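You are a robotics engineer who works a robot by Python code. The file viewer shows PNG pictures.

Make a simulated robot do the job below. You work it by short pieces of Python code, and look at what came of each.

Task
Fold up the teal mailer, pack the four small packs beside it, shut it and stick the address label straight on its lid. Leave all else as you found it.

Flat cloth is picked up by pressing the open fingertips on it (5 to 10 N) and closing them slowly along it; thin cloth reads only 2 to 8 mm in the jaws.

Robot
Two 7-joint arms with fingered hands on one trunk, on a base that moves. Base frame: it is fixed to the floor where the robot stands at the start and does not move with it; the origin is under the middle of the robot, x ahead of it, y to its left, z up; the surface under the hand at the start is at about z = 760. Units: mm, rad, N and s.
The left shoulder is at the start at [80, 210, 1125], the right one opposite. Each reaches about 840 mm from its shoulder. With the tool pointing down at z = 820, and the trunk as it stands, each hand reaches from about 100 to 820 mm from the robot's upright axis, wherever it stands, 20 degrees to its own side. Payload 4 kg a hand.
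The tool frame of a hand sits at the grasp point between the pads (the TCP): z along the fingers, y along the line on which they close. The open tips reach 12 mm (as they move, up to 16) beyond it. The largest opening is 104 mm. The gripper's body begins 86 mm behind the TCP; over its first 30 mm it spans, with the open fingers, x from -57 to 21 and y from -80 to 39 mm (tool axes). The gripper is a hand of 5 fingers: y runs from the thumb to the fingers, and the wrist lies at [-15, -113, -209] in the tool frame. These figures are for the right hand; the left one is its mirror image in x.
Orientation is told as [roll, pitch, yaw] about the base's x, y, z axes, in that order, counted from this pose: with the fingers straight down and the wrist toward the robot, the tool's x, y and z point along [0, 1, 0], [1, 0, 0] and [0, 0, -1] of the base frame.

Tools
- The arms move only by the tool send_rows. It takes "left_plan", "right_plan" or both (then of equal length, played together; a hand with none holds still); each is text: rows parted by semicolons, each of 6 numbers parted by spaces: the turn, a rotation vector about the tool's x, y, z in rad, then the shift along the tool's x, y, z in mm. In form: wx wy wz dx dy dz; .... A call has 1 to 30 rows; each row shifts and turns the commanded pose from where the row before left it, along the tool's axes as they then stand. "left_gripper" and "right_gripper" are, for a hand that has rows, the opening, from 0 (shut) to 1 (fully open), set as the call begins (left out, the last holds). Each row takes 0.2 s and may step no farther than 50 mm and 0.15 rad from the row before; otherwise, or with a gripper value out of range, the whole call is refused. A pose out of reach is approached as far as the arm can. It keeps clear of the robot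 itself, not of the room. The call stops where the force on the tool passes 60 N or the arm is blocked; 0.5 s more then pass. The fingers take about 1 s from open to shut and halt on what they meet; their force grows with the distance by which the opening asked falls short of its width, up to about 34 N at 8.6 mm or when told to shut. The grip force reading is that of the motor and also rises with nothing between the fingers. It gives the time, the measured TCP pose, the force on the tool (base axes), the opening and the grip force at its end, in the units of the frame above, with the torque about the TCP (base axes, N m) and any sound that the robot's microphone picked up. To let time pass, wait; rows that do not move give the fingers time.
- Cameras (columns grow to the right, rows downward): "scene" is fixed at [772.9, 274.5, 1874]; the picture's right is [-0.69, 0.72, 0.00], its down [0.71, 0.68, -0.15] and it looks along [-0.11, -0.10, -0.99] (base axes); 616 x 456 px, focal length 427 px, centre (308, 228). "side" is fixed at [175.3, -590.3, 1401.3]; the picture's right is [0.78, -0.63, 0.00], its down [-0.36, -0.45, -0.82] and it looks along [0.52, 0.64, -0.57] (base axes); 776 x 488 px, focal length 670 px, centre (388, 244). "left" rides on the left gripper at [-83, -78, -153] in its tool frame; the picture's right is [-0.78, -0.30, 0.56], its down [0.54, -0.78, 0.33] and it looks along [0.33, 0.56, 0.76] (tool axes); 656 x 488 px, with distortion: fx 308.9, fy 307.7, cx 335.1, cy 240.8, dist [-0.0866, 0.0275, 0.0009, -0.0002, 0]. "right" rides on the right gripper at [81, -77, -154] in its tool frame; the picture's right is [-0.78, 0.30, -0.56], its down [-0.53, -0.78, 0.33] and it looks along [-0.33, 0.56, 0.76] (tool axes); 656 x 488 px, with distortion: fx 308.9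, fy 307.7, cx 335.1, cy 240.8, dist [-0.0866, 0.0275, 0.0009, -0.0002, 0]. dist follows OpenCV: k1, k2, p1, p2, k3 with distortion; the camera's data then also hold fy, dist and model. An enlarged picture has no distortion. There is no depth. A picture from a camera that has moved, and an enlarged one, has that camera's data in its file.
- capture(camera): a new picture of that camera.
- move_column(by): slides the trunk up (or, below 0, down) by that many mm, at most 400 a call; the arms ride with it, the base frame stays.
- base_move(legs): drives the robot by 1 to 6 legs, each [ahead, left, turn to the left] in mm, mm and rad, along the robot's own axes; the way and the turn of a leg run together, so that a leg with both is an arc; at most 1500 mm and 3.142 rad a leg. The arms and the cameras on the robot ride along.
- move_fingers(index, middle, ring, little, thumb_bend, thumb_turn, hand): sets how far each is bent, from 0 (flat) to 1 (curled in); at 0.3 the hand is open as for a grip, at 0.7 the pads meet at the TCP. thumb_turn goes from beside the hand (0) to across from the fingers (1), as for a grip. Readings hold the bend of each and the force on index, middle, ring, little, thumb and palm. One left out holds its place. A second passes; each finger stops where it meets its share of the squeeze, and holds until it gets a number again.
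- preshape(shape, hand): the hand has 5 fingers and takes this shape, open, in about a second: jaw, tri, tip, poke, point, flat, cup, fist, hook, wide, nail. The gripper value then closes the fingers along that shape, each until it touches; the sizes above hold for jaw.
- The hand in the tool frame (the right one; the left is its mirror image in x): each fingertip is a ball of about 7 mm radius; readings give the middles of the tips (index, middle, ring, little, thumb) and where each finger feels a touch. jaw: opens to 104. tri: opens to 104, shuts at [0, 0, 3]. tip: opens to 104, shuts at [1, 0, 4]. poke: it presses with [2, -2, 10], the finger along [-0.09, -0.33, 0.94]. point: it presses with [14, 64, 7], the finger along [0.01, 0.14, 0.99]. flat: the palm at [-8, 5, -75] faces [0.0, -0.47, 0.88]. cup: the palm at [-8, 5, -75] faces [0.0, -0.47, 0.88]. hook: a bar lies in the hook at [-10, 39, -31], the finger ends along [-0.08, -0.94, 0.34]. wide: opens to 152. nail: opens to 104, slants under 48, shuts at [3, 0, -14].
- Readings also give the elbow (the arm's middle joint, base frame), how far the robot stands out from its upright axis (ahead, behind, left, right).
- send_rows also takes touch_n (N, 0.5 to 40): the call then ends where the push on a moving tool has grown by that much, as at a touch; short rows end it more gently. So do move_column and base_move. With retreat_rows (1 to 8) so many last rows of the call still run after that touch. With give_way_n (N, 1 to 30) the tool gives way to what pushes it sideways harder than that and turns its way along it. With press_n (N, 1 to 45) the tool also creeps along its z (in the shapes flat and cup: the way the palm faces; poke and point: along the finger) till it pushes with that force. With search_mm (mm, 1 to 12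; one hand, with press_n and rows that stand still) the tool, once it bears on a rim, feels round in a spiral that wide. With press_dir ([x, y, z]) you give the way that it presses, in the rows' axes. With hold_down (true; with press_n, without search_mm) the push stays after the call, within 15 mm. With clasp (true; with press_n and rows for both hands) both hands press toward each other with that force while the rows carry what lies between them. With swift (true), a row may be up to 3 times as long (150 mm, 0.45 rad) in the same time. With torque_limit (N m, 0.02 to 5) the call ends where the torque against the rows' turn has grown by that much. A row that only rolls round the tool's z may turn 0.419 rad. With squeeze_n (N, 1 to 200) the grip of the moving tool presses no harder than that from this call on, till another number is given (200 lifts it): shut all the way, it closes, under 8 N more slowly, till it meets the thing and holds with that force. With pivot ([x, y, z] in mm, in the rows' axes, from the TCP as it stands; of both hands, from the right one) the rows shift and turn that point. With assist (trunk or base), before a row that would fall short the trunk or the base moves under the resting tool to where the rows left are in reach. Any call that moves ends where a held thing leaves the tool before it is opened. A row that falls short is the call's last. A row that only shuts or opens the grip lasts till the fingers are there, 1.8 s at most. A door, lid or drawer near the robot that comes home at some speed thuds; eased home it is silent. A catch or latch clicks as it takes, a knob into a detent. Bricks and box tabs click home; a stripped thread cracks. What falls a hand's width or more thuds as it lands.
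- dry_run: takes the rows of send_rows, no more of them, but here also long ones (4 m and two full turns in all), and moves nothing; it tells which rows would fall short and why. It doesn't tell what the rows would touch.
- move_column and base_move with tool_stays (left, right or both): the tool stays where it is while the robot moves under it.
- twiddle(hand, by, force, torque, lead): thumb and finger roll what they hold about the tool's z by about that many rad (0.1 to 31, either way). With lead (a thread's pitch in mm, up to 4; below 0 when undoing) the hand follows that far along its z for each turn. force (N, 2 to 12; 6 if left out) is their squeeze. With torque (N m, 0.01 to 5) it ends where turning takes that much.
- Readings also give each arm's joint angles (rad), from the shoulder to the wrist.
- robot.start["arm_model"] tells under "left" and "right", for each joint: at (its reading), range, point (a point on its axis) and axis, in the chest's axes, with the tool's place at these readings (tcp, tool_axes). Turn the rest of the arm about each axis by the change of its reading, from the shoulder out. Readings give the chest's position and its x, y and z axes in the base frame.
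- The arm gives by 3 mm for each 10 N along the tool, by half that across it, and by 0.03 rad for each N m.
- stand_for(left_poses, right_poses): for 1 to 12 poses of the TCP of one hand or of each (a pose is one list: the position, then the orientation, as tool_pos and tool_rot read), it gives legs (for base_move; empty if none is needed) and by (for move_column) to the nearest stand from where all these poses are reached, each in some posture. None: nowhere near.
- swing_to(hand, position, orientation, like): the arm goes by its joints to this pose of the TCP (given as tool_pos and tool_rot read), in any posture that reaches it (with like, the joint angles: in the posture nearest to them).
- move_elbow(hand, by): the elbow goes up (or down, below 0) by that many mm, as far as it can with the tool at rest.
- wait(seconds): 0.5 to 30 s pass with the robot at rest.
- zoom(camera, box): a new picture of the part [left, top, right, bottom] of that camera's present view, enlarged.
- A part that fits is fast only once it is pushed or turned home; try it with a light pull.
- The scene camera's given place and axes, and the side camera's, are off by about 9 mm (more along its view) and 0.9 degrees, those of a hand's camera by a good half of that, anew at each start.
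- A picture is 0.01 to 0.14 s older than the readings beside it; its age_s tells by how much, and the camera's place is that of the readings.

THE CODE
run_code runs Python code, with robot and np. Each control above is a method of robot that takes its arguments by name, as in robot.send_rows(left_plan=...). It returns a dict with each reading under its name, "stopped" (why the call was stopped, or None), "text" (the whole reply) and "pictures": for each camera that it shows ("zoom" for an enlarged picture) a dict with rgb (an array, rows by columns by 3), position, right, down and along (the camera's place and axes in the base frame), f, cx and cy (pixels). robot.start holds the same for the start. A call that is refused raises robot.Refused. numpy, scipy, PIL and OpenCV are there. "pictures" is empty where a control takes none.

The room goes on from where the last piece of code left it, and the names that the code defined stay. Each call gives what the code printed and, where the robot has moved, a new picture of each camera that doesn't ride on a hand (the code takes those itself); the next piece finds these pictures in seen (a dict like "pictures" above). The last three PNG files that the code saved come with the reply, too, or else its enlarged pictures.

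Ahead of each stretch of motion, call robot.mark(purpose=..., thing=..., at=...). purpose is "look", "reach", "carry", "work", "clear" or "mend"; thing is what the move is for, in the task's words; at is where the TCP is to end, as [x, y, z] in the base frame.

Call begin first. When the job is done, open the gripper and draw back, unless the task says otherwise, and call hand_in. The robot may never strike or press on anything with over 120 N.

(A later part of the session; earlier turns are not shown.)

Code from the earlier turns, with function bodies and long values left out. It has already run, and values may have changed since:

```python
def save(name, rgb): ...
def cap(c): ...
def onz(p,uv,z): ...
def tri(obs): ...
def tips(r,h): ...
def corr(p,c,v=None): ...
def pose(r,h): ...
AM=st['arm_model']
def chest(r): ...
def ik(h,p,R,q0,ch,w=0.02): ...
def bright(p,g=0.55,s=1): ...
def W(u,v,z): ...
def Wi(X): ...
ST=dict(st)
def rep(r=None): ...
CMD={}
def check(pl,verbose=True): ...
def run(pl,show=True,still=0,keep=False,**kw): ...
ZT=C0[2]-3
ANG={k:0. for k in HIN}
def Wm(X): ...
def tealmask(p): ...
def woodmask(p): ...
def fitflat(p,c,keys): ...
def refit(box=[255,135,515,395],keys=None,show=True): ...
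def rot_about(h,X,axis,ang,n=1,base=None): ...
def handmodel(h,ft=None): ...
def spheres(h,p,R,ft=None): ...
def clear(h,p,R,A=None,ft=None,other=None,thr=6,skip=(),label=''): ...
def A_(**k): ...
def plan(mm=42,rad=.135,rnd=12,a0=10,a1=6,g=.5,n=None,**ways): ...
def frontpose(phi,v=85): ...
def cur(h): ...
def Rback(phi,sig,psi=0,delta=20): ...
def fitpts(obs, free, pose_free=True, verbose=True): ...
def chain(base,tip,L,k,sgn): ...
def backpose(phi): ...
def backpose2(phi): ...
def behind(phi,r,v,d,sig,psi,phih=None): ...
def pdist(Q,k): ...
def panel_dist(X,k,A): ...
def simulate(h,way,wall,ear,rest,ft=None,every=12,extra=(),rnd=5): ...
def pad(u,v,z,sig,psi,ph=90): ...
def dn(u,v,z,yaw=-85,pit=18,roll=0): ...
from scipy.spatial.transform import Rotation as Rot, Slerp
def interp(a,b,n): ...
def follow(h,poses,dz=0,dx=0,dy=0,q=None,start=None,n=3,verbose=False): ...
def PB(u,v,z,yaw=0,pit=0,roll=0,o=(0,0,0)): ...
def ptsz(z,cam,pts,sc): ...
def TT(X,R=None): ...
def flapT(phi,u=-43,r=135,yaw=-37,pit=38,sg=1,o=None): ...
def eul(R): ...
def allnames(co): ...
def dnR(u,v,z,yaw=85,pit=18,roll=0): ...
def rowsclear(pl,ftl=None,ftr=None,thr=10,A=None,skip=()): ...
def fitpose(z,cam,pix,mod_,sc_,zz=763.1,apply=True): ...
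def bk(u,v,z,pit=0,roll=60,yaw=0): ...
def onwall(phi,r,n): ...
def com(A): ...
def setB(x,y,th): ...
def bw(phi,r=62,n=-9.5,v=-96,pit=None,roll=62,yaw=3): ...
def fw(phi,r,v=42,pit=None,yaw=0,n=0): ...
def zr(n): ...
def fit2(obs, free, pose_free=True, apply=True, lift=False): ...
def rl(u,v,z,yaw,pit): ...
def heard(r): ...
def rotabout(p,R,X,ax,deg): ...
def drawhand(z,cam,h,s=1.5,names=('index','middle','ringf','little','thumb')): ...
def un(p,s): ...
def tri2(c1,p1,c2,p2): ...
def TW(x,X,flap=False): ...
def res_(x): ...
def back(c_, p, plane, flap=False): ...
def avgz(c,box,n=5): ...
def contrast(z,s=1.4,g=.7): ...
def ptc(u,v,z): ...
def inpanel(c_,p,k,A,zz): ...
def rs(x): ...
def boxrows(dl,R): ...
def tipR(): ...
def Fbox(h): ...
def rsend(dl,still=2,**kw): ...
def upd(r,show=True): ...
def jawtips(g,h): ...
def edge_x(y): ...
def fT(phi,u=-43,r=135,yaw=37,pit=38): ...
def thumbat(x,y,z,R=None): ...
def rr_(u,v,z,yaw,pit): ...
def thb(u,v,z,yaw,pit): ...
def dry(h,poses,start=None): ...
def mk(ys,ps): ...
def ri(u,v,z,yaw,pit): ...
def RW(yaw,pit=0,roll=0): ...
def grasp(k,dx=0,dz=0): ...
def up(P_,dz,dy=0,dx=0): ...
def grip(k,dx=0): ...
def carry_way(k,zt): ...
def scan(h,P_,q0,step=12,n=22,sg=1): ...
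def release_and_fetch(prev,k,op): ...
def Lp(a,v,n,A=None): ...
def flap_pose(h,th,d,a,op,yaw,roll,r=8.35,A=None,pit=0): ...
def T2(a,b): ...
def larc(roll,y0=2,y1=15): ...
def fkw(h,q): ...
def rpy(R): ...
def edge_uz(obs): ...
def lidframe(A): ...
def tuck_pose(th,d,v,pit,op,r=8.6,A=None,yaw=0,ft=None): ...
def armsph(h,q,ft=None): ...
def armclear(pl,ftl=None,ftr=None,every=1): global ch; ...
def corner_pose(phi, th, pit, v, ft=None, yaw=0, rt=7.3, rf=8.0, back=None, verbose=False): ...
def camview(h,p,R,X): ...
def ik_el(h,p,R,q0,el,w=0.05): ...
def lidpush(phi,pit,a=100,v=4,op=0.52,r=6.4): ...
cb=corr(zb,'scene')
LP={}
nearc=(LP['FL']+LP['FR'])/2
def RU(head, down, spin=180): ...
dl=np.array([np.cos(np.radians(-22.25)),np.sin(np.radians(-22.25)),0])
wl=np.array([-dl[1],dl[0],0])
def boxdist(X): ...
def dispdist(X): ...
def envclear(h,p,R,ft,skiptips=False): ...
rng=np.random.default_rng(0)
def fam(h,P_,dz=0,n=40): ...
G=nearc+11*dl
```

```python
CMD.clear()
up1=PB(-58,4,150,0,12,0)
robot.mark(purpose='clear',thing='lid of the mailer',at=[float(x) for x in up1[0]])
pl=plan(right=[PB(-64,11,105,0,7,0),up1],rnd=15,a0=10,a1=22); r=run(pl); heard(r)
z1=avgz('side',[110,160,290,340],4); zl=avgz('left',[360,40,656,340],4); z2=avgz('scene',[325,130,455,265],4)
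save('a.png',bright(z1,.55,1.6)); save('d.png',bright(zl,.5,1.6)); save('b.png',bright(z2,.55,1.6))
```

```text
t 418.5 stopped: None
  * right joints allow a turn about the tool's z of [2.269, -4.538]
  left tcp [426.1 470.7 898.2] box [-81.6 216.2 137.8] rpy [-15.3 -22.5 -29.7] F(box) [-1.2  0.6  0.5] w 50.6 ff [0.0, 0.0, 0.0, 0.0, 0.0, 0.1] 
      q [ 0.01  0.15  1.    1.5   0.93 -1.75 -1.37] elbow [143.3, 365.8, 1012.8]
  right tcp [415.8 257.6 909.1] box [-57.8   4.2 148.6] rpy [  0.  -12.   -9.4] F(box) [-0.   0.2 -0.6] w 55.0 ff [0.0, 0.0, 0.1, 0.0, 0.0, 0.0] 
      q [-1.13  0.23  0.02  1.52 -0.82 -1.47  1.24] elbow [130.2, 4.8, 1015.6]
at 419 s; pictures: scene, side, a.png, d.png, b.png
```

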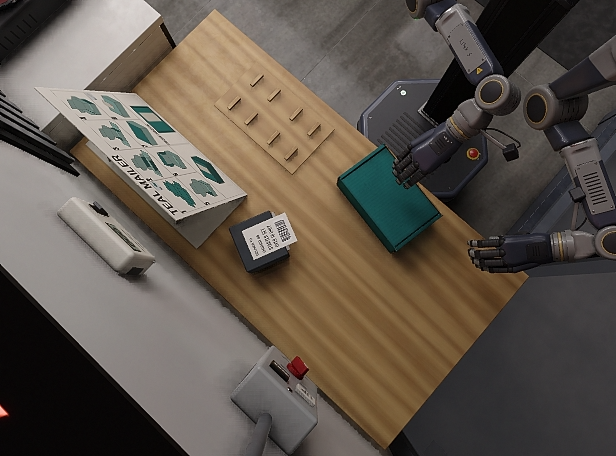

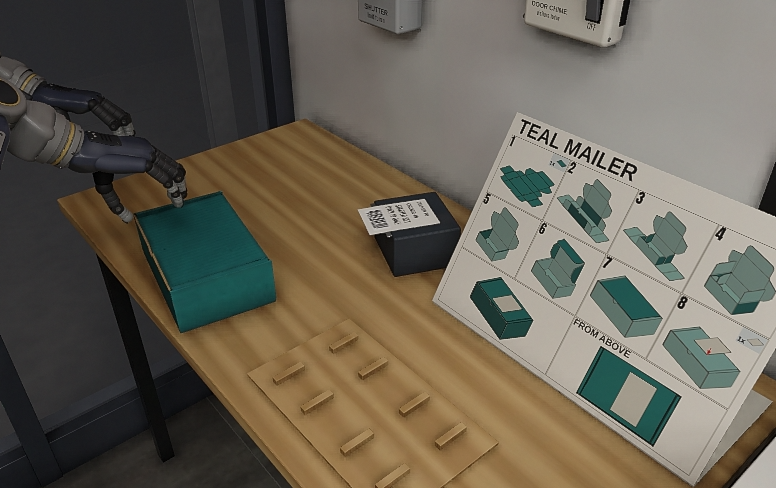

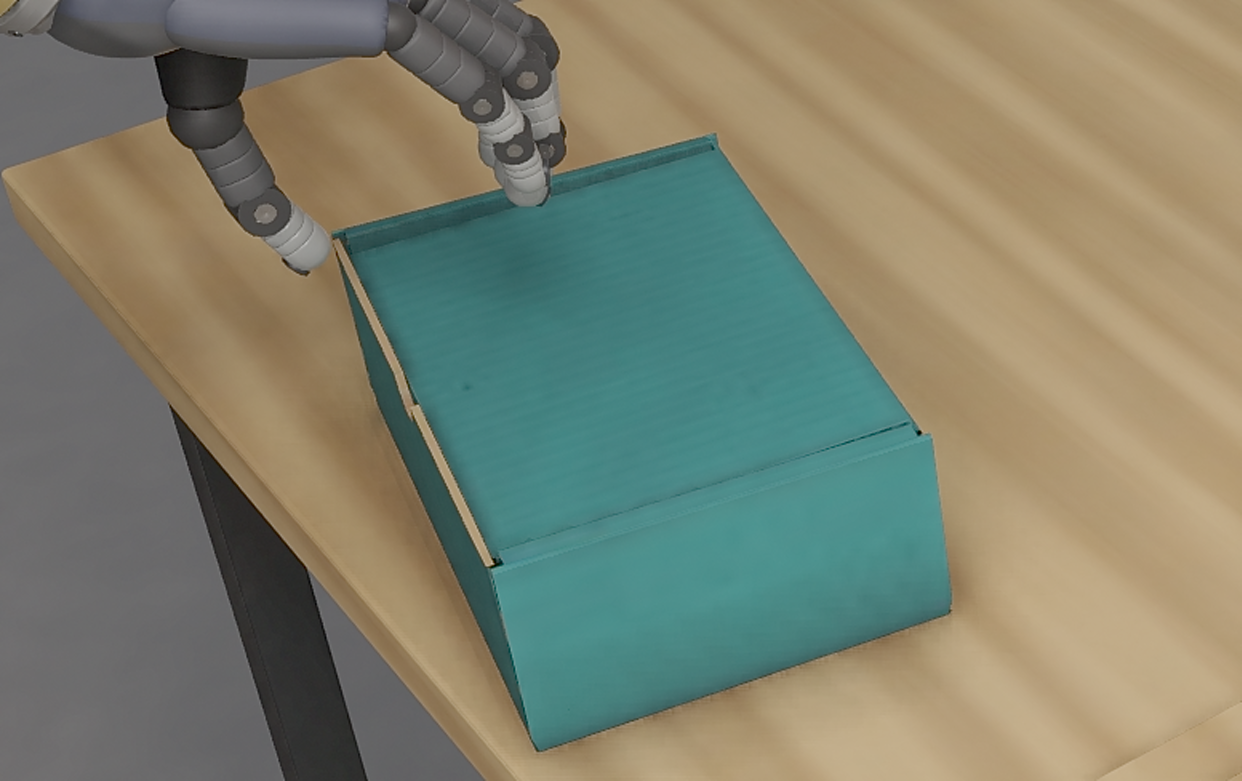

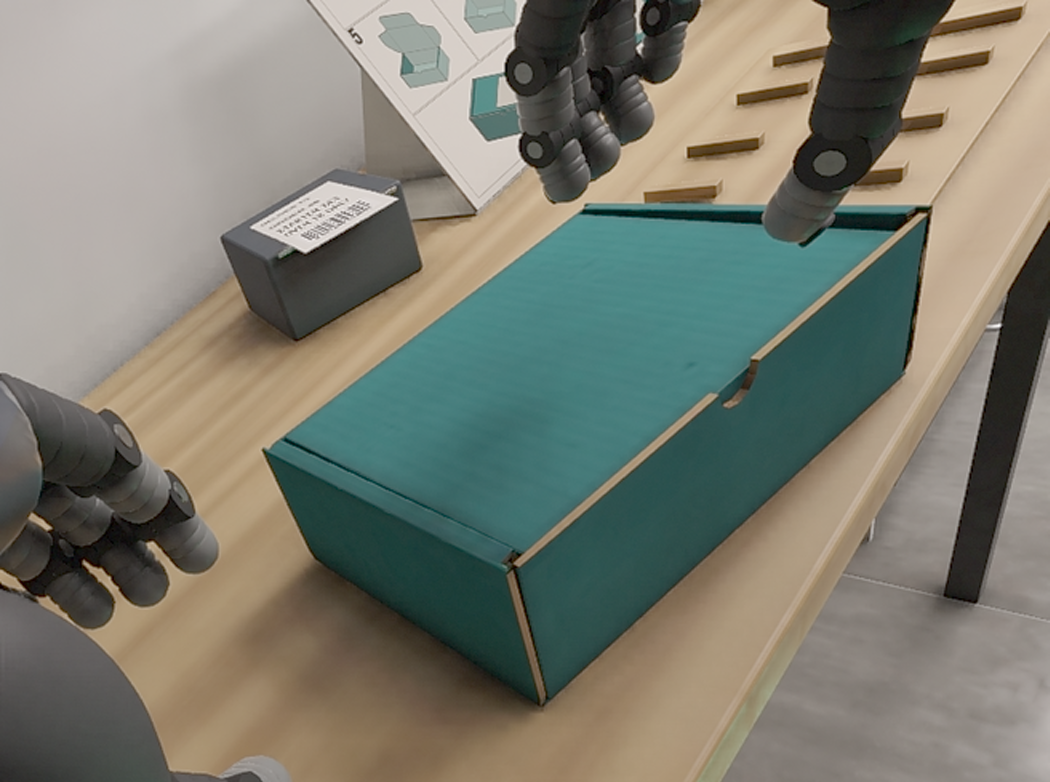

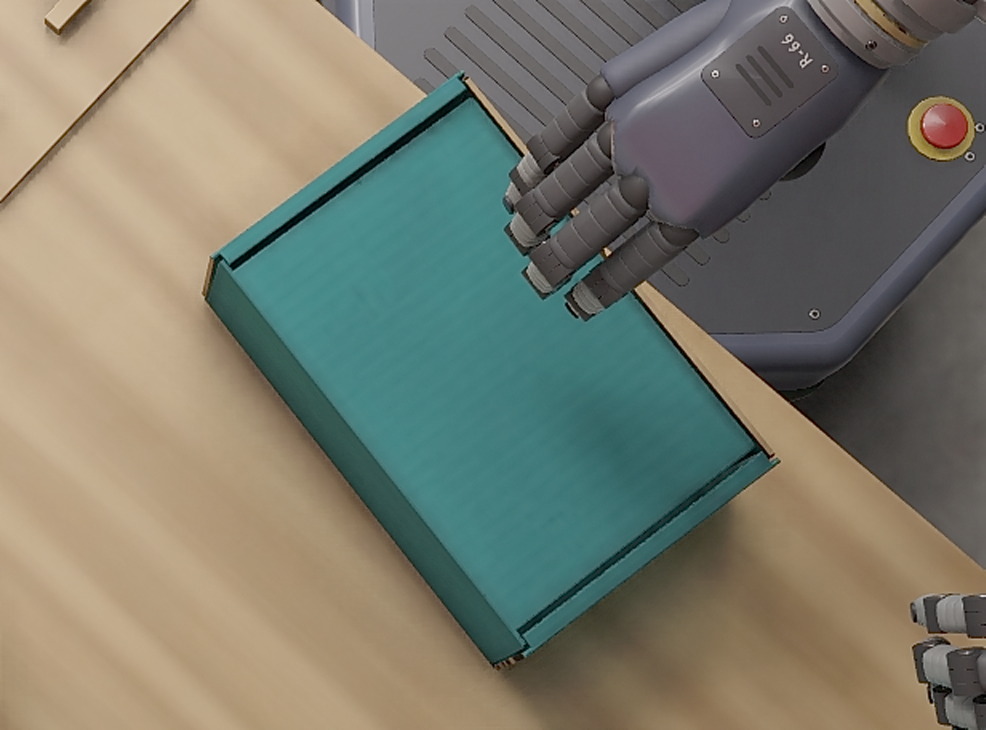

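```python
c1=corr(z1,'side'); c2=corr(z2,'scene')
for nm,a,b in [('outer top back R',(932,435),(213,259)),('outer top front R',(493,569),(463,72)),('outer top front L',(331,234),(779,462)),('outer top back L',(717,134),(526,655)),('lid back R',(905,425),(232,268)),('lid back L',(712,152),(520,636)),('lid front L',(353,254),(753,450)),('bottom back R',(951,612),(205,297))]:
    X,res=tri([(c1,un(a,1.6)),(c2,un(b,1.6))]); LP[nm]=X; print(nm,X.round(1),Wi(X).round(1),np.round(res,1).tolist())
ks=['outer top back R','outer top front R','outer top front L','outer top back L']; Q=np.array([LP[k] for k in ks]); cen=Q.mean(0)
e1=(Q[2]+Q[3]-Q[0]-Q[1]); e2=(Q[0]+Q[3]-Q[1]-Q[2]); print(cen,np.degrees(np.arctan2(e1[1],e1[0]))-90,np.degrees(np.arctan2(e2[1],e2[0])))
ch=chest(ST); q0=np.array(ST['right_joint angles'])
G=nearc+11*dl; G[2]=836.3; Rg=RU(-14,13); hd=Rg[:,2].copy(); hd[2]=0; hd/=np.linalg.norm(hd)
tgt=(G-58*hd+[0,0,48],RU(-14,20))
q1,e,er,pts=ik('right',*tgt,np.array([-0.7,0.6,0.3,0.8,-0.9,-0.8,-2.15]),ch); print(q1.round(2),e,pts[3].round())
for f in np.linspace(0,1,9):
    p_,R_,pts=fkw('right',q0+(q1-q0)*f); print(round(f,2),p_.round(),envclear('right',p_,R_,ST['right_fingertips']))
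```

```text
outer top back R [526.8 122.  837.4] [  73.4 -112.    77. ] [[-0.7, -0.0], [-0.5, 0.1]]
outer top front R [382.9 144.6 838. ] [ -72.3 -112.6   77.5] [[-0.4, -0.0], [-0.2, 0.1]]
outer top front L [418.6 370.1 836.7] [-72.9 115.7  76.3] [[0.5, 0.1], [0.4, -0.1]]
outer top back L [562.5 346.3 838.2] [ 72.9 115.2  77.8] [[-0.8, -0.1], [-0.6, 0.2]]
lid back R [523.1 131.6 837.7] [  68.3 -103.1   77.2] [[1.0, 0.0], [0.7, -0.2]]
lid back L [557.  339.2 835.4] [ 68.6 107.3  74.9] [[0.2, 0.0], [0.2, -0.0]]
lid front L [421.4 358.4 832.8] [-68.4 104.5  72.3] [[0.3, 0.0], [0.2, -0.1]]
bottom back R [525.8 121.7 762.1] [  72.5 -112.4    1.6] [[-0.5, -0.0], [-0.4, 0.1]]
[472.68 245.75 837.59] -9.028948908541963 -9.151588816242377
[-0.73  0.6   0.39  0.96 -0.6  -1.08 -2.38] 0.012221000371566051 [ 221.   69. 1056.]
0.0 [415. 256. 910.] {'box': (54, 'thumb_tip'), 'table': (130, 'thumb_tip'), 'disp': (300, 'ringf')}
0.12 [438. 235. 898.] {'box': (43, 'thumb_tip'), 'table': (122, 'thumb_tip'), 'disp': (269, 'ringf')}
0.25 [463. 212. 892.] {'box': (38, 'index_tip'), 'table': (117, 'index_tip'), 'disp': (239, 'ringf')}
0.38 [491. 190. 890.] {'box': (28, 'index_tip'), 'table': (107, 'index_tip'), 'disp': (208, 'ringf_tip')}
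0.5 [521. 169. 890.] {'box': (20, 'index_tip'), 'table': (99, 'index_tip'), 'disp': (179, 'ringf_tip')}
0.62 [554. 153. 891.] {'box': (18, 'index'), 'table': (93, 'index'), 'disp': (152, 'ringf_tip')}
0.75 [587. 141. 890.] {'box': (19, 'index'), 'table': (87, 'index'), 'disp': (127, 'ringf_tip')}
0.88 [619. 134. 888.] {'box': (31, 'index'), 'table': (82, 'index'), 'disp': (103, 'middle_tip')}
1.0 [648. 133. 884.] {'box': (47, 'middle'), 'table': (76, 'middle'), 'disp': (79, 'index_tip')}
at 419 s; pictures: none, as the robot has not moved
```

```python
setB(472.7,245.8,-9.1); ANG.update(back=92,lid=89.7,tuck=89,front=89.5)
tgt=(G-52*hd+[0,0,66],RU(-14,20))
q1,e,er,pts=ik('right',*tgt,q1,ch); print(q1.round(2),e)
print([envclear('right',*fkw('right',q0+(q1-q0)*f)[:2],ST['right_fingertips'])['box'][0] for f in np.linspace(0,1,9)])
robot.mark(purpose='reach',thing='address label',at=[float(x) for x in G])
r=robot.swing_to(hand='right',position=[float(x) for x in tgt[0]],orientation=rpy(tgt[1]),like=[float(x) for x in q1]); CMD.clear(); upd(r,False); rep(r); heard(r)
zr_=cap('right'); zz=avgz('right',[200,120,470,360],3); save('c.png',bright(zr_,.8,1.4)); save('d.png',bright(zz,.8,1.6))
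```

```text
[-0.71  0.62  0.38  0.99 -0.59 -1.13 -2.41] 0.002174812960977455
[54, 45, 42, 34, 28, 28, 31, 45, 63]
t 423.0 stopped: None
  left tcp [426.2 470.6 898.2] box [-81.5 214.6 137.7] rpy [-15.3 -22.5 -29.7] F(box) [ 0.5  0.4 -0.5] w 50.6 ff [0.0, 0.0, 0.1, 0.1, 0.0, 0.0] 
      q [ 0.01  0.15  1.    1.51  0.94 -1.75 -1.37] elbow [138.8, 366.6, 1012.0]
  right tcp [653.1 131.9 901.1] box [196.1 -83.9 140.6] rpy [ -0.3  69.8 165.7] F(box) [ 0.5 -0.1  0.4] w 55.0 ff [0.0, 0.1, 0.0, 0.0, 0.0, 0.1] 
      q [-0.67  0.61  0.29  1.   -0.54 -1.15 -2.39] elbow [228.2, 62.6, 1057.4]
at 423 s; pictures: scene, side, c.png, d.png
```

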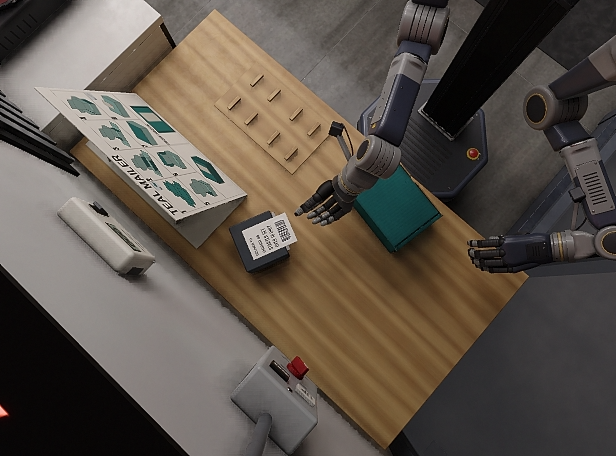

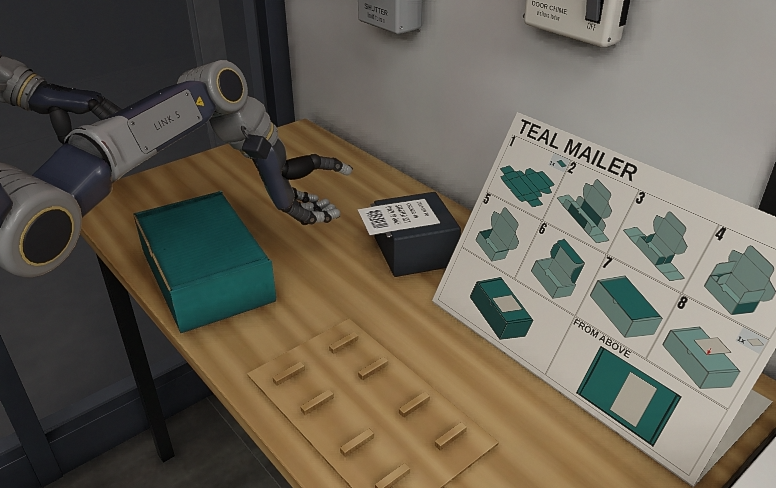

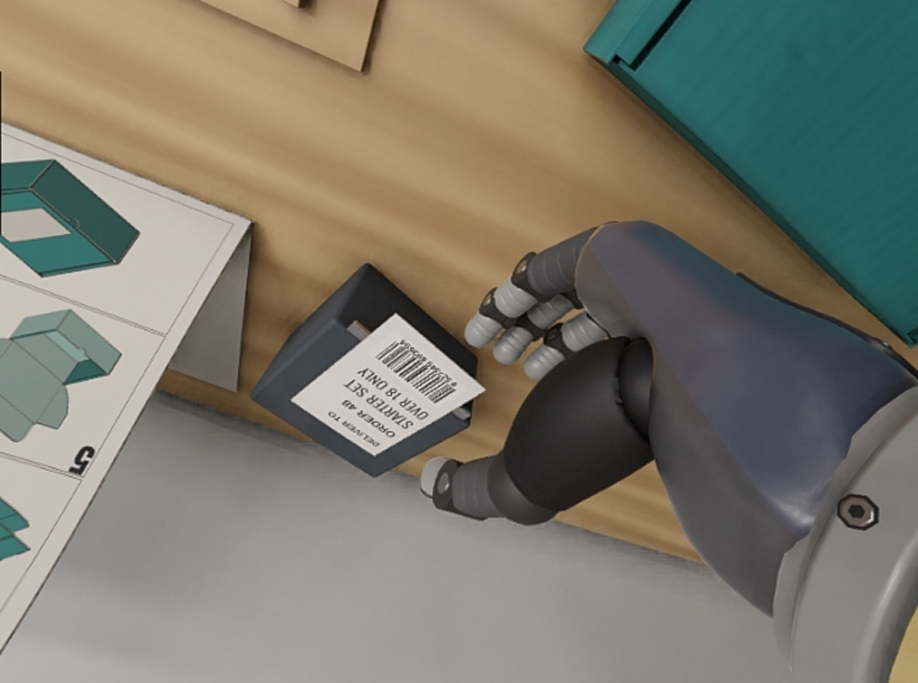

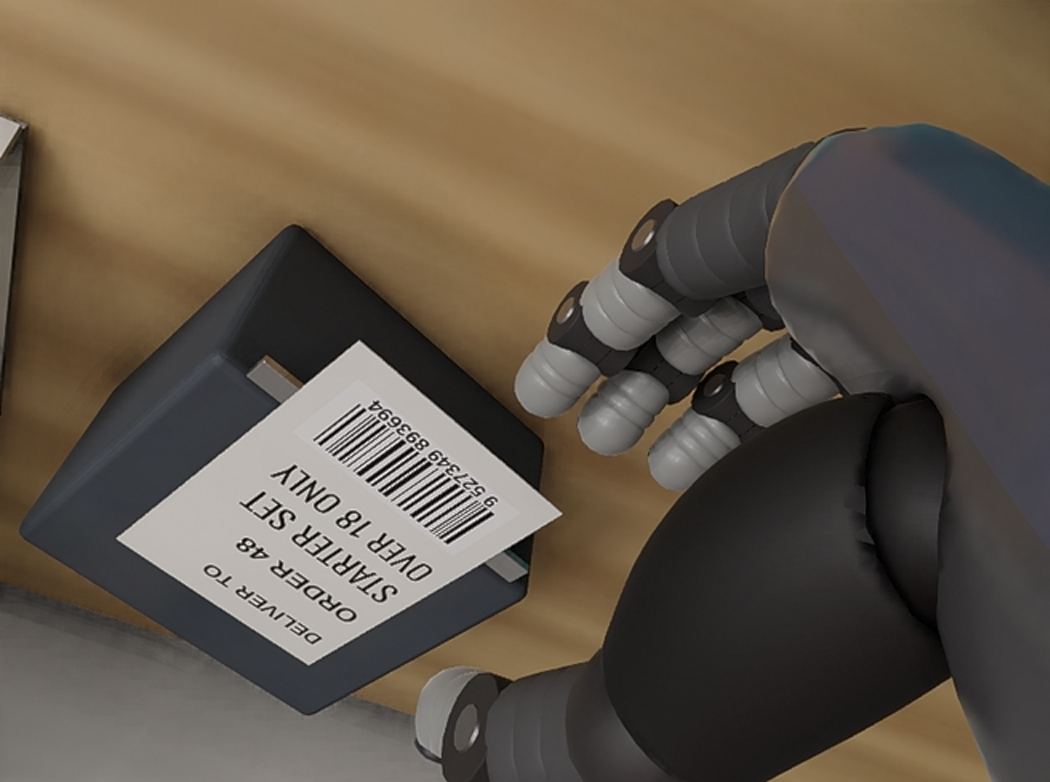

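```python
cr=corr(zz,'right')
for nm,px,a,b in [('FR',(360,340),(307,391),(702,114)),('FL',(562,513),(213,191),(815,372)),('BR',(116,539),(856,296),(309,284)),('BL',(311,665),(734,108),(419,546))]:
    X,res=tri([(cr,un(px,1.6)),(cb,un(b,1.6))]); print(nm,(onz(cr,un(px,1.6),LP[nm][2])-LP[nm]).round(1),(X-LP[nm]).round(1))
G=nearc+12*dl; G[2]=836.3; Rg=RU(-15,12)
pre=(G-30*hd+[0,0,3],Rg); way=[(G-42*hd+[0,0,16],RU(-15,14)),pre,(G,Rg)]
for P_ in way: print(envclear('right',*P_,jawtips(.25,'right')))
T=G+jawtips(.25,'right')@Rg.T; print(np.c_[(T-nearc)@dl,(T-nearc)@wl,T[:,2]-836.3].round(1)); T=G+jawtips(0,'right')@Rg.T; print(np.c_[(T-nearc)@dl,(T-nearc)@wl,T[:,2]-836.3].round(1))
pl=plan(right=way,rnd=12,a1=5); check(pl)
```

```text
FR [-2.5  2.   0. ] [-0.4  0.8 -2.2]
FL [-3.1  1.3  0. ] [-0.6  0.9 -1.9]
BR [-2.9  1.8  0. ] [ 0.1  0.5 -2. ]
BL [-3.6  2.1  0. ] [-0.2  1.1 -1.9]
{'box': (31, 'palm'), 'table': (48, 'middle'), 'disp': (54, 'index_tip')}
{'box': (38, 'palm'), 'table': (33, 'middle'), 'disp': (39, 'thumb_tip')}
{'box': (60, 'ring'), 'table': (30, 'middle'), 'disp': (11, 'index_tip')}
[[ 12.3  -6.  -20.3]
 [ 10.4  10.9 -20.4]
 [  4.2  26.5 -20.5]
 [-11.2  39.6 -18.4]
 [ 19.    0.9  20. ]]
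[[15.2 -5.6 -7.7]
 [13.  11.2 -7.7]
 [ 6.9 26.6 -7.8]
 [-7.  39.9 -7.3]
 [16.6  0.6  7.2]]
right 6 rows; max err 0.0 0.0 elbow ymax 61.0 wrist ymax 187.0 elbow zmin 1055.0 q end [-0.52  0.76  0.16  0.45 -0.8  -0.74 -2.03]
every row is in reach
right fingertips at the last pose, as now bent (base frame): [[701.0, 112.0, 804.0], [705.0, 128.0, 803.0], [705.0, 146.0, 803.0], [697.0, 163.0, 805.0], [715.0, 115.0, 871.0]]
at 423 s; pictures: scene, side
```

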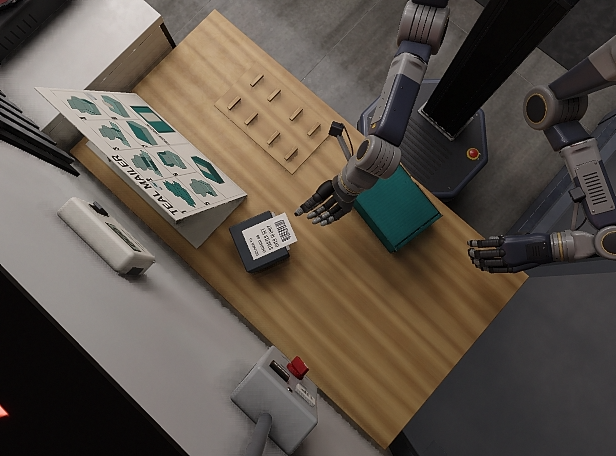

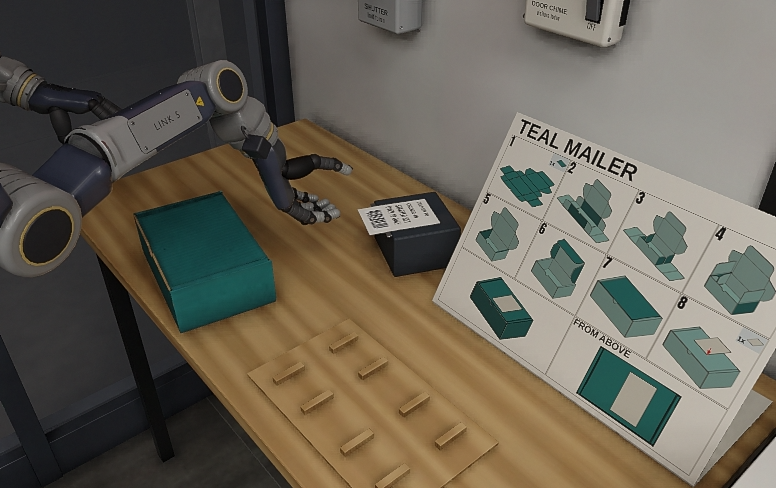

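```python
G=nearc+13*dl; G[2]=835.8
pre=(G-30*hd+[0,0,3],Rg); way=[(G-42*hd+[0,0,16],RU(-15,14)),pre,(G,Rg)]
pl=plan(right=way,rnd=12,a1=5)
robot.mark(purpose='reach',thing='address label',at=[float(x) for x in G])
r=run(pl,right_gripper=0.25,still=1); heard(r)
T=tips(ST,'right'); print(np.c_[(T-nearc)@dl,(T-nearc)@wl,T[:,2]-836.3].round(1))
za=avgz('side',[300,150,470,285],3); zz=avgz('right',[150,120,470,440],3); save('a.png',bright(za,.7,1.6)); save('d.png',bright(zz,.8,1.6))
```

```text
t 424.8 stopped: None
  * right joints allow a turn about the tool's z of [0.873, -0.175]
  left tcp [426.  470.6 898.2] box [-81.7 214.6 137.7] rpy [-15.3 -22.5 -29.7] F(box) [-0.4 -0.2 -0.3] w 50.6 ff [0.1, 0.0, 0.0, 0.1, 0.0, 0.0] 
      q [ 0.01  0.15  1.    1.51  0.94 -1.75 -1.37] elbow [138.8, 366.6, 1012.0]
  right tcp [707.  115.9 836.9] box [251.9 -91.2  76.4] rpy [  0.   77.9 165.1] F(box) [ 0.5  0.5 -0.4] w 27.0 ff [0.0, 0.0, 0.0, 0.0, 0.1, 0.1] 
      q [-0.54  0.75  0.24  0.47 -0.84 -0.73 -2.06] elbow [270.5, 63.9, 1078.6]
[[ 15.8  -7.5 -20. ]
 [ 13.8   9.4 -19.6]
 [  7.5  25.7 -18.8]
 [ -6.4  38.  -19.4]
 [ 22.1  -0.4  20.5]]
at 425 s; pictures: scene, side, a.png, d.png
```

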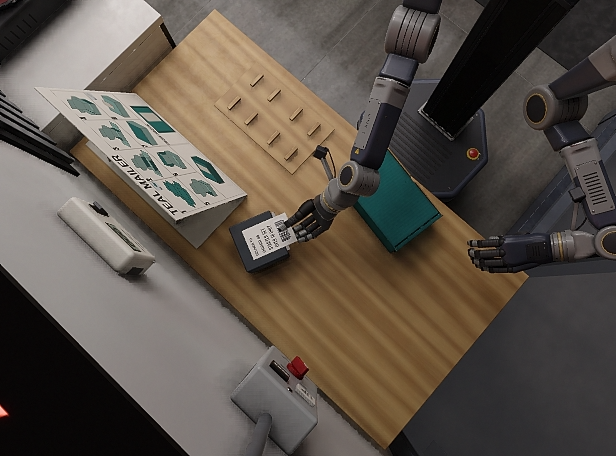

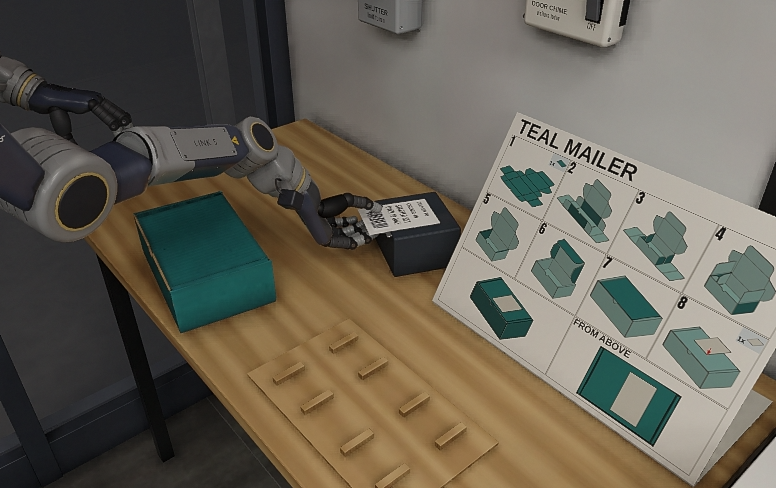

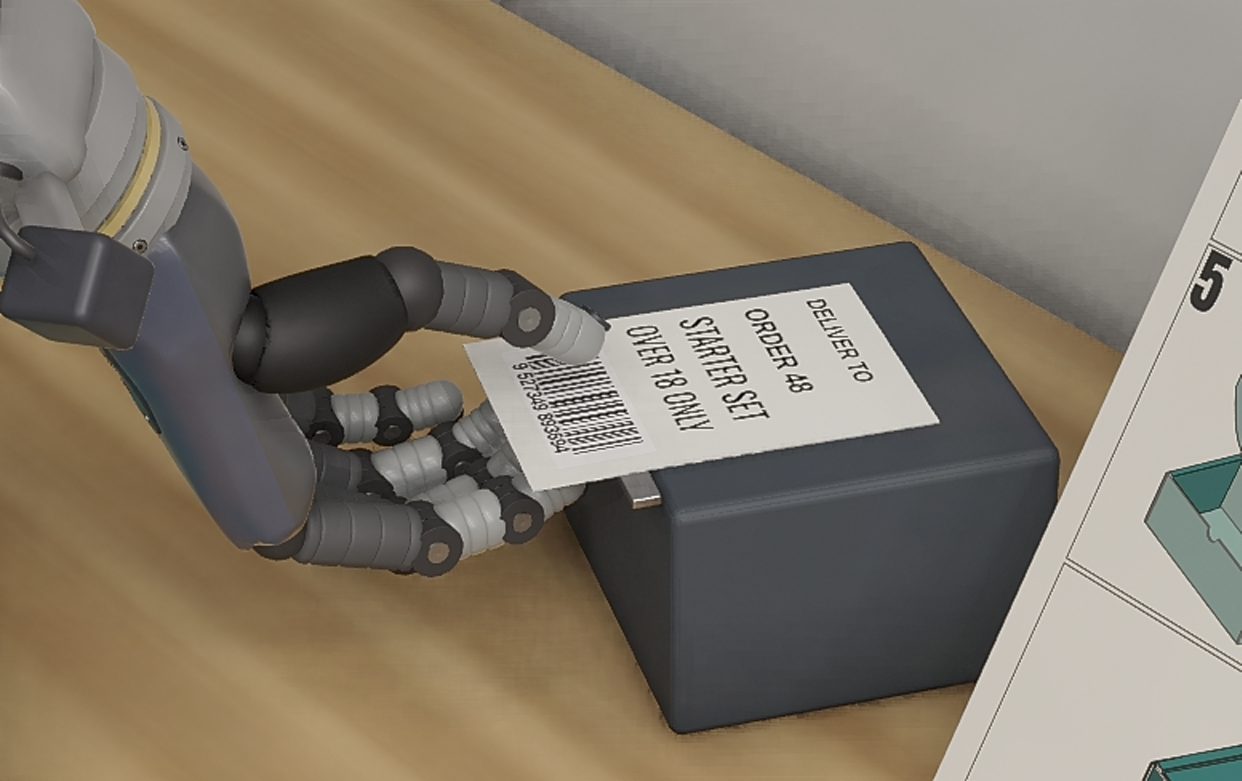

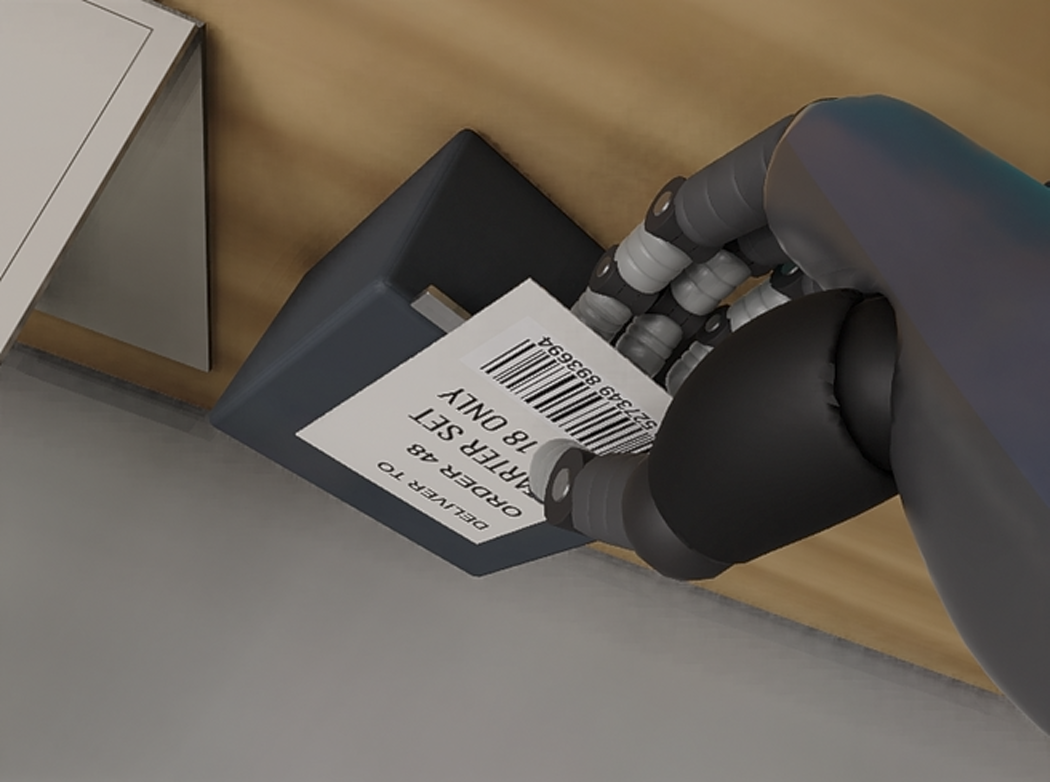

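```python
r=robot.send_rows(right_plan=zr(4),right_gripper=0.0,squeeze_n=12); upd(r,False); heard(r); rep(r)
T=tips(ST,'right'); print(np.c_[(T-nearc)@dl,(T-nearc)@wl,T[:,2]-836.3].round(1))
za=avgz('side',[300,150,470,285],3); zz=avgz('right',[150,120,470,440],3); save('a.png',bright(za,.7,1.6)); save('d.png',bright(zz,.8,1.6))
```

```text
t 427.5 stopped: None
  * left_mean force [0.05, -0.01, -0.06]
  * right_mean force [-0.58, -0.07, -0.07]
  * right_touch [[4.7, 1.2, 5.6], [-11.3, 0.3, 4.0], None, None, [-0.3, -0.4, 3.2]]
  * right joints allow a turn about the tool's z of [0.873, -0.175]
  left tcp [426.3 470.6 898.2] box [-81.4 214.6 137.7] rpy [-15.3 -22.5 -29.7] F(box) [ 0.1 -0.4  0.3] w 50.6 ff [0.0, 0.0, 0.0, 0.1, 0.0, 0.0] 
      q [ 0.01  0.15  1.    1.51  0.94 -1.75 -1.37] elbow [138.8, 366.6, 1012.0]
  right tcp [706.8 115.7 837.3] box [251.7 -91.4  76.8] rpy [ -0.1  77.8 165. ] F(box) [-0.4 -0.8  0.4] w 0.0 ff [8.3, 3.3, 0.1, 0.0, 9.3, 0.0] 
      q [-0.54  0.74  0.24  0.48 -0.84 -0.74 -2.06] elbow [268.8, 64.1, 1080.0]
[[18.2 -6.5 -4.7]
 [16.7  9.7 -4.3]
 [11.4 26.6  0.9]
 [-2.9 38.3  4. ]
 [18.3 -1.3  7. ]]
at 427 s; pictures: scene, side, a.png, d.png
```

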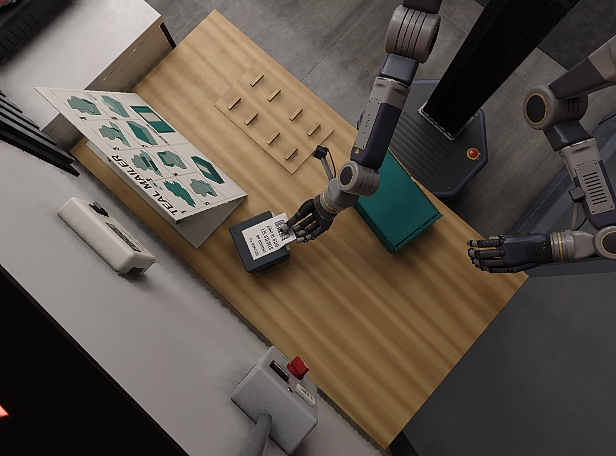

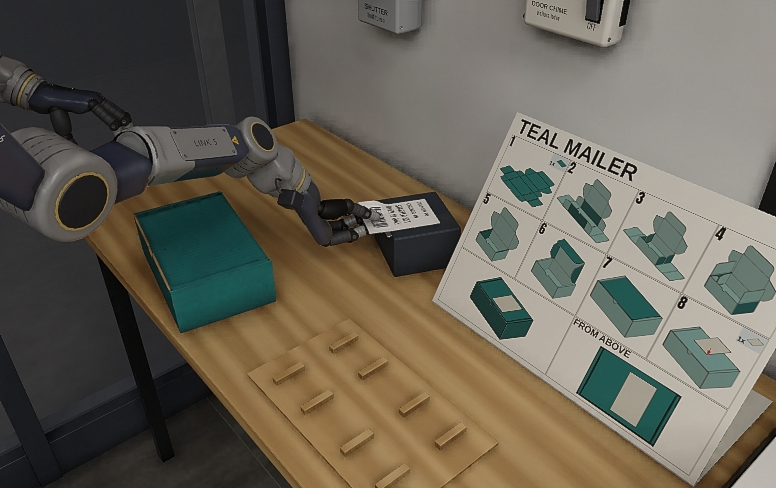

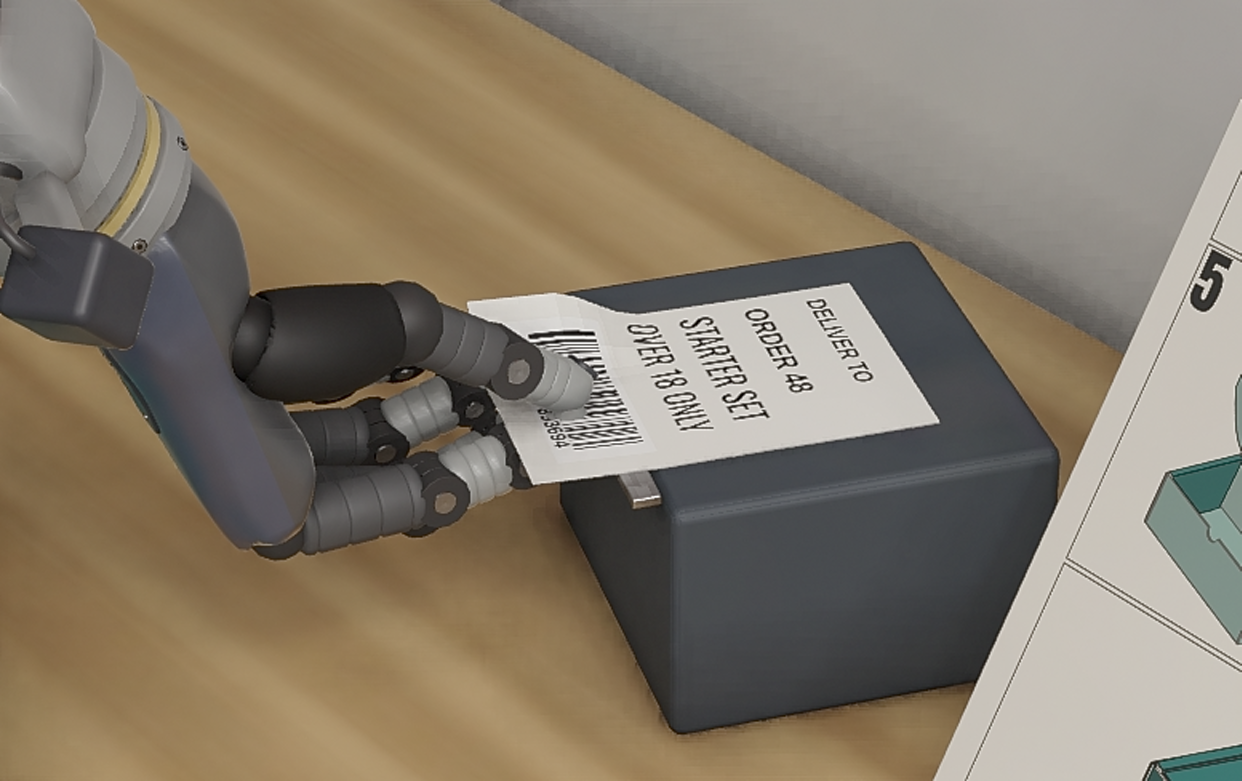

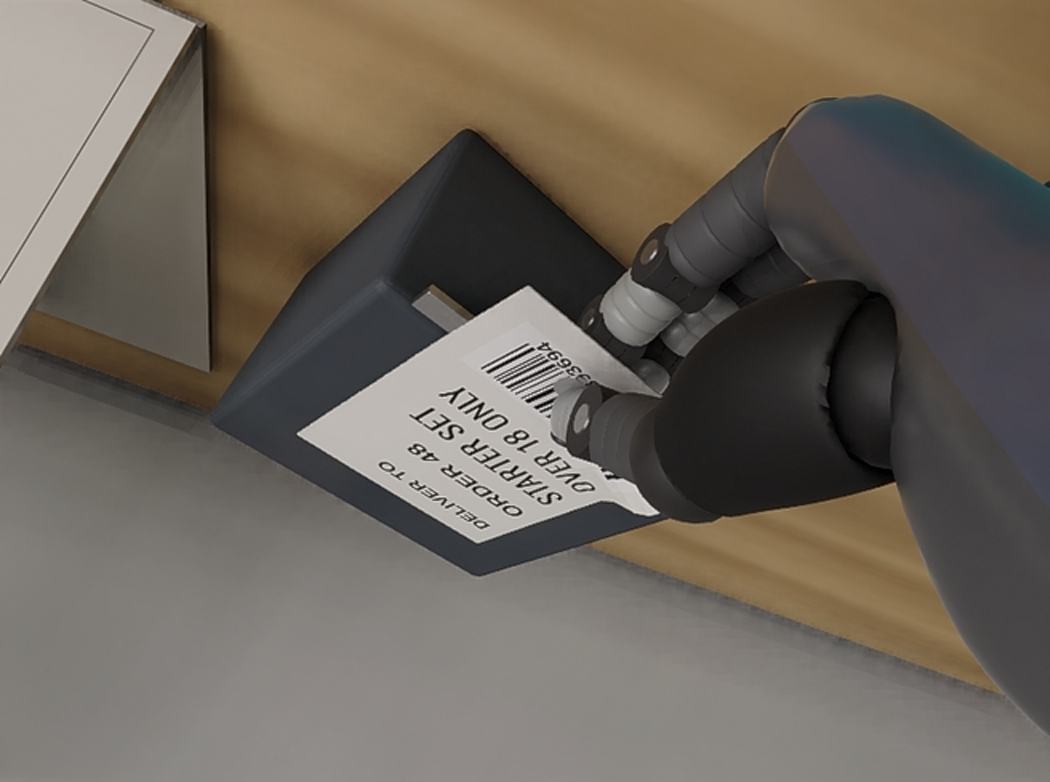

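```python
CMD.clear(); p0,R0_=pose(ST,'right')
peel=[(p0+[0,0,12]+0*dl,RU(-15,17)),(p0+[0,0,42]+13*dl,RU(-15,23))]
peel2=[(p0+[0,0,84]+32*dl,RU(-15,26)),(p0+[0,0,108]+24*dl,RU(-14,22))]
print(dry('right',peel+peel2)[:80]); print(follow('right',peel+peel2)[0])
pl=plan(right=peel,mm=10,rnd=6,a0=6,a1=8)
robot.mark(purpose='work',thing='address label (peel it off the dispenser)',at=[float(x) for x in peel2[-1][0]])
r=run(pl,still=2,keep=True); heard(r)
za=avgz('side',[300,130,470,285],3); zz=avgz('right',[150,120,470,440],3); save('a.png',bright(za,.7,1.6)); save('d.png',bright(zz,.8,1.6))
```

```text
every row is in reach
right fingertips at the last pose, as now bent (base frame
[(0, 176, 4, np.float64(0.48)), (0, 170, 4, np.float64(0.5)), (0, 160, 4, np.float64(0.49)), (0, 158, 7, np.float64(0.5))]
t 429.8 stopped: None
  * left_mean force [0.15, 0.06, 0.06]
  * right_mean force [0.03, -0.08, 0.03]
  * right_touch [[5.1, 1.8, 4.2], [-10.7, -0.5, 3.1], None, None, [-1.8, 1.1, 3.2]]
  * right joints allow a turn about the tool's z of [1.396, -0.349]
  left tcp [426.2 470.7 898.2] box [-81.5 214.7 137.7] rpy [-15.3 -22.5 -29.7] F(box) [-0.1 -0.5  0.1] w 50.6 ff [0.1, 0.1, 0.1, 0.1, 0.0, 0.0] 
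      q [ 0.01  0.15  1.    1.51  0.94 -1.75 -1.37] elbow [138.8, 366.6, 1012.0]
  right tcp [717.5 112.5 880.2] box [262.8 -92.9 119.7] rpy [  0.5  67.3 165.8] F(box) [-0.1  0.6 -0.1] w 0.0 ff [8.0, 3.7, 0.0, 0.0, 11.7, 0.0] 
      q [-0.51  0.84  0.33  0.57 -0.6  -0.97 -2.41] elbow [291.9, 68.9, 1101.6]
at 430 s; pictures: scene, side, a.png, d.png
```

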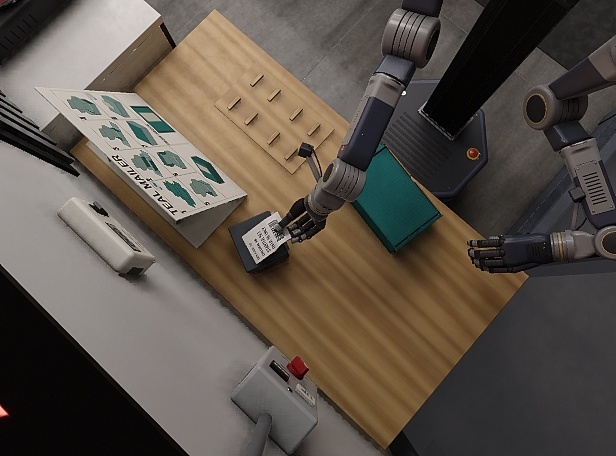

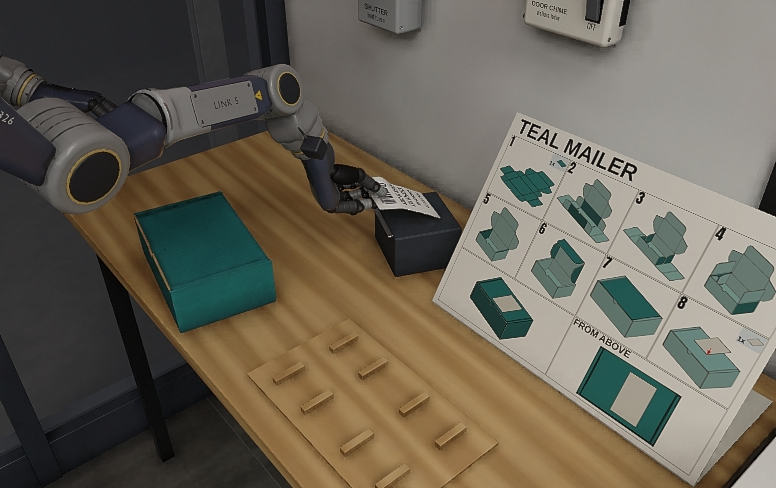

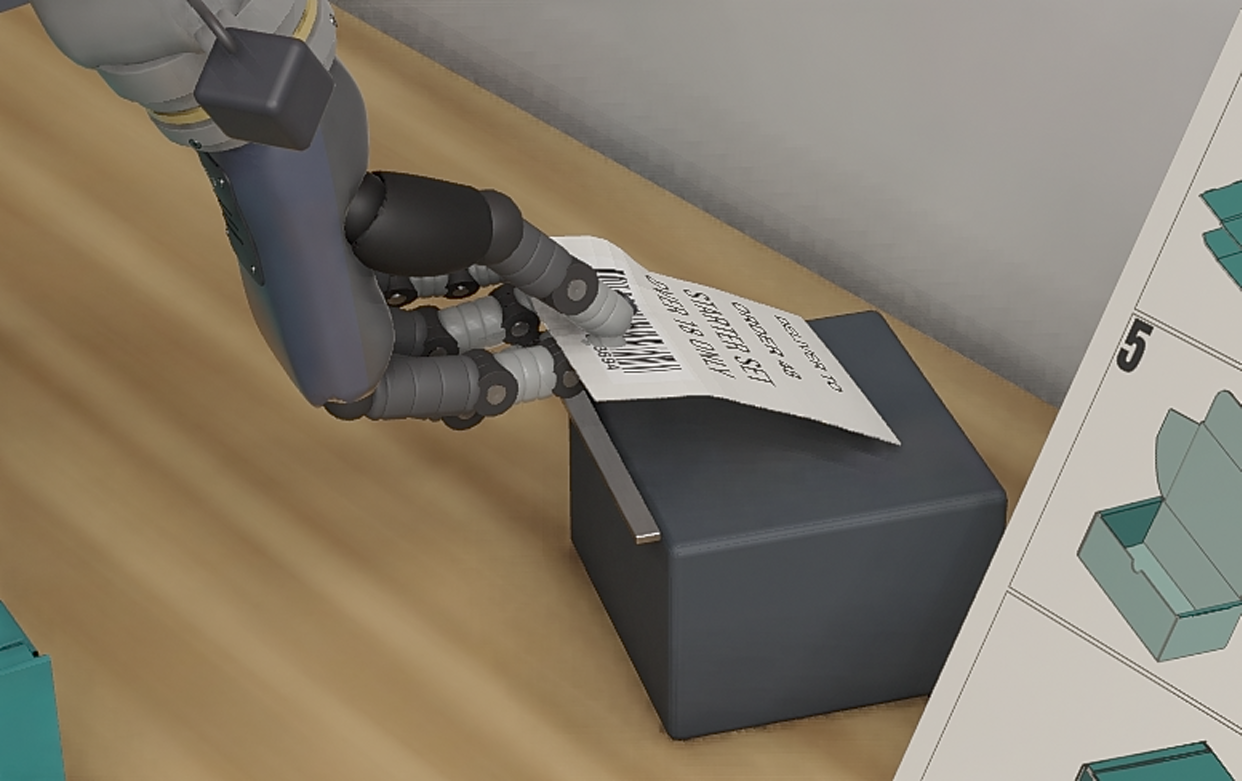

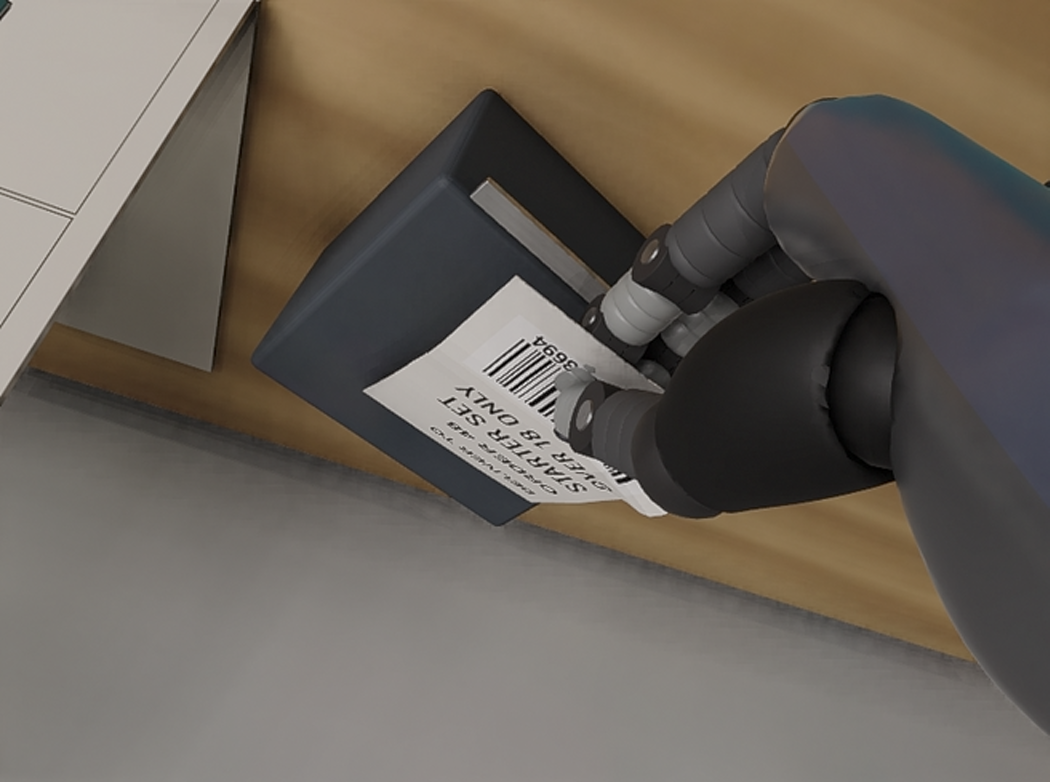

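```python
za=avgz('side',[350,165,470,285],5); zb2=avgz('scene',[222,200,302,280],5)
save('a.png',bright(za,.7,1.6)); save('b.png',bright(zb2,.7,1.6))
```

```text
at 430 s; pictures: a.png, b.png
```

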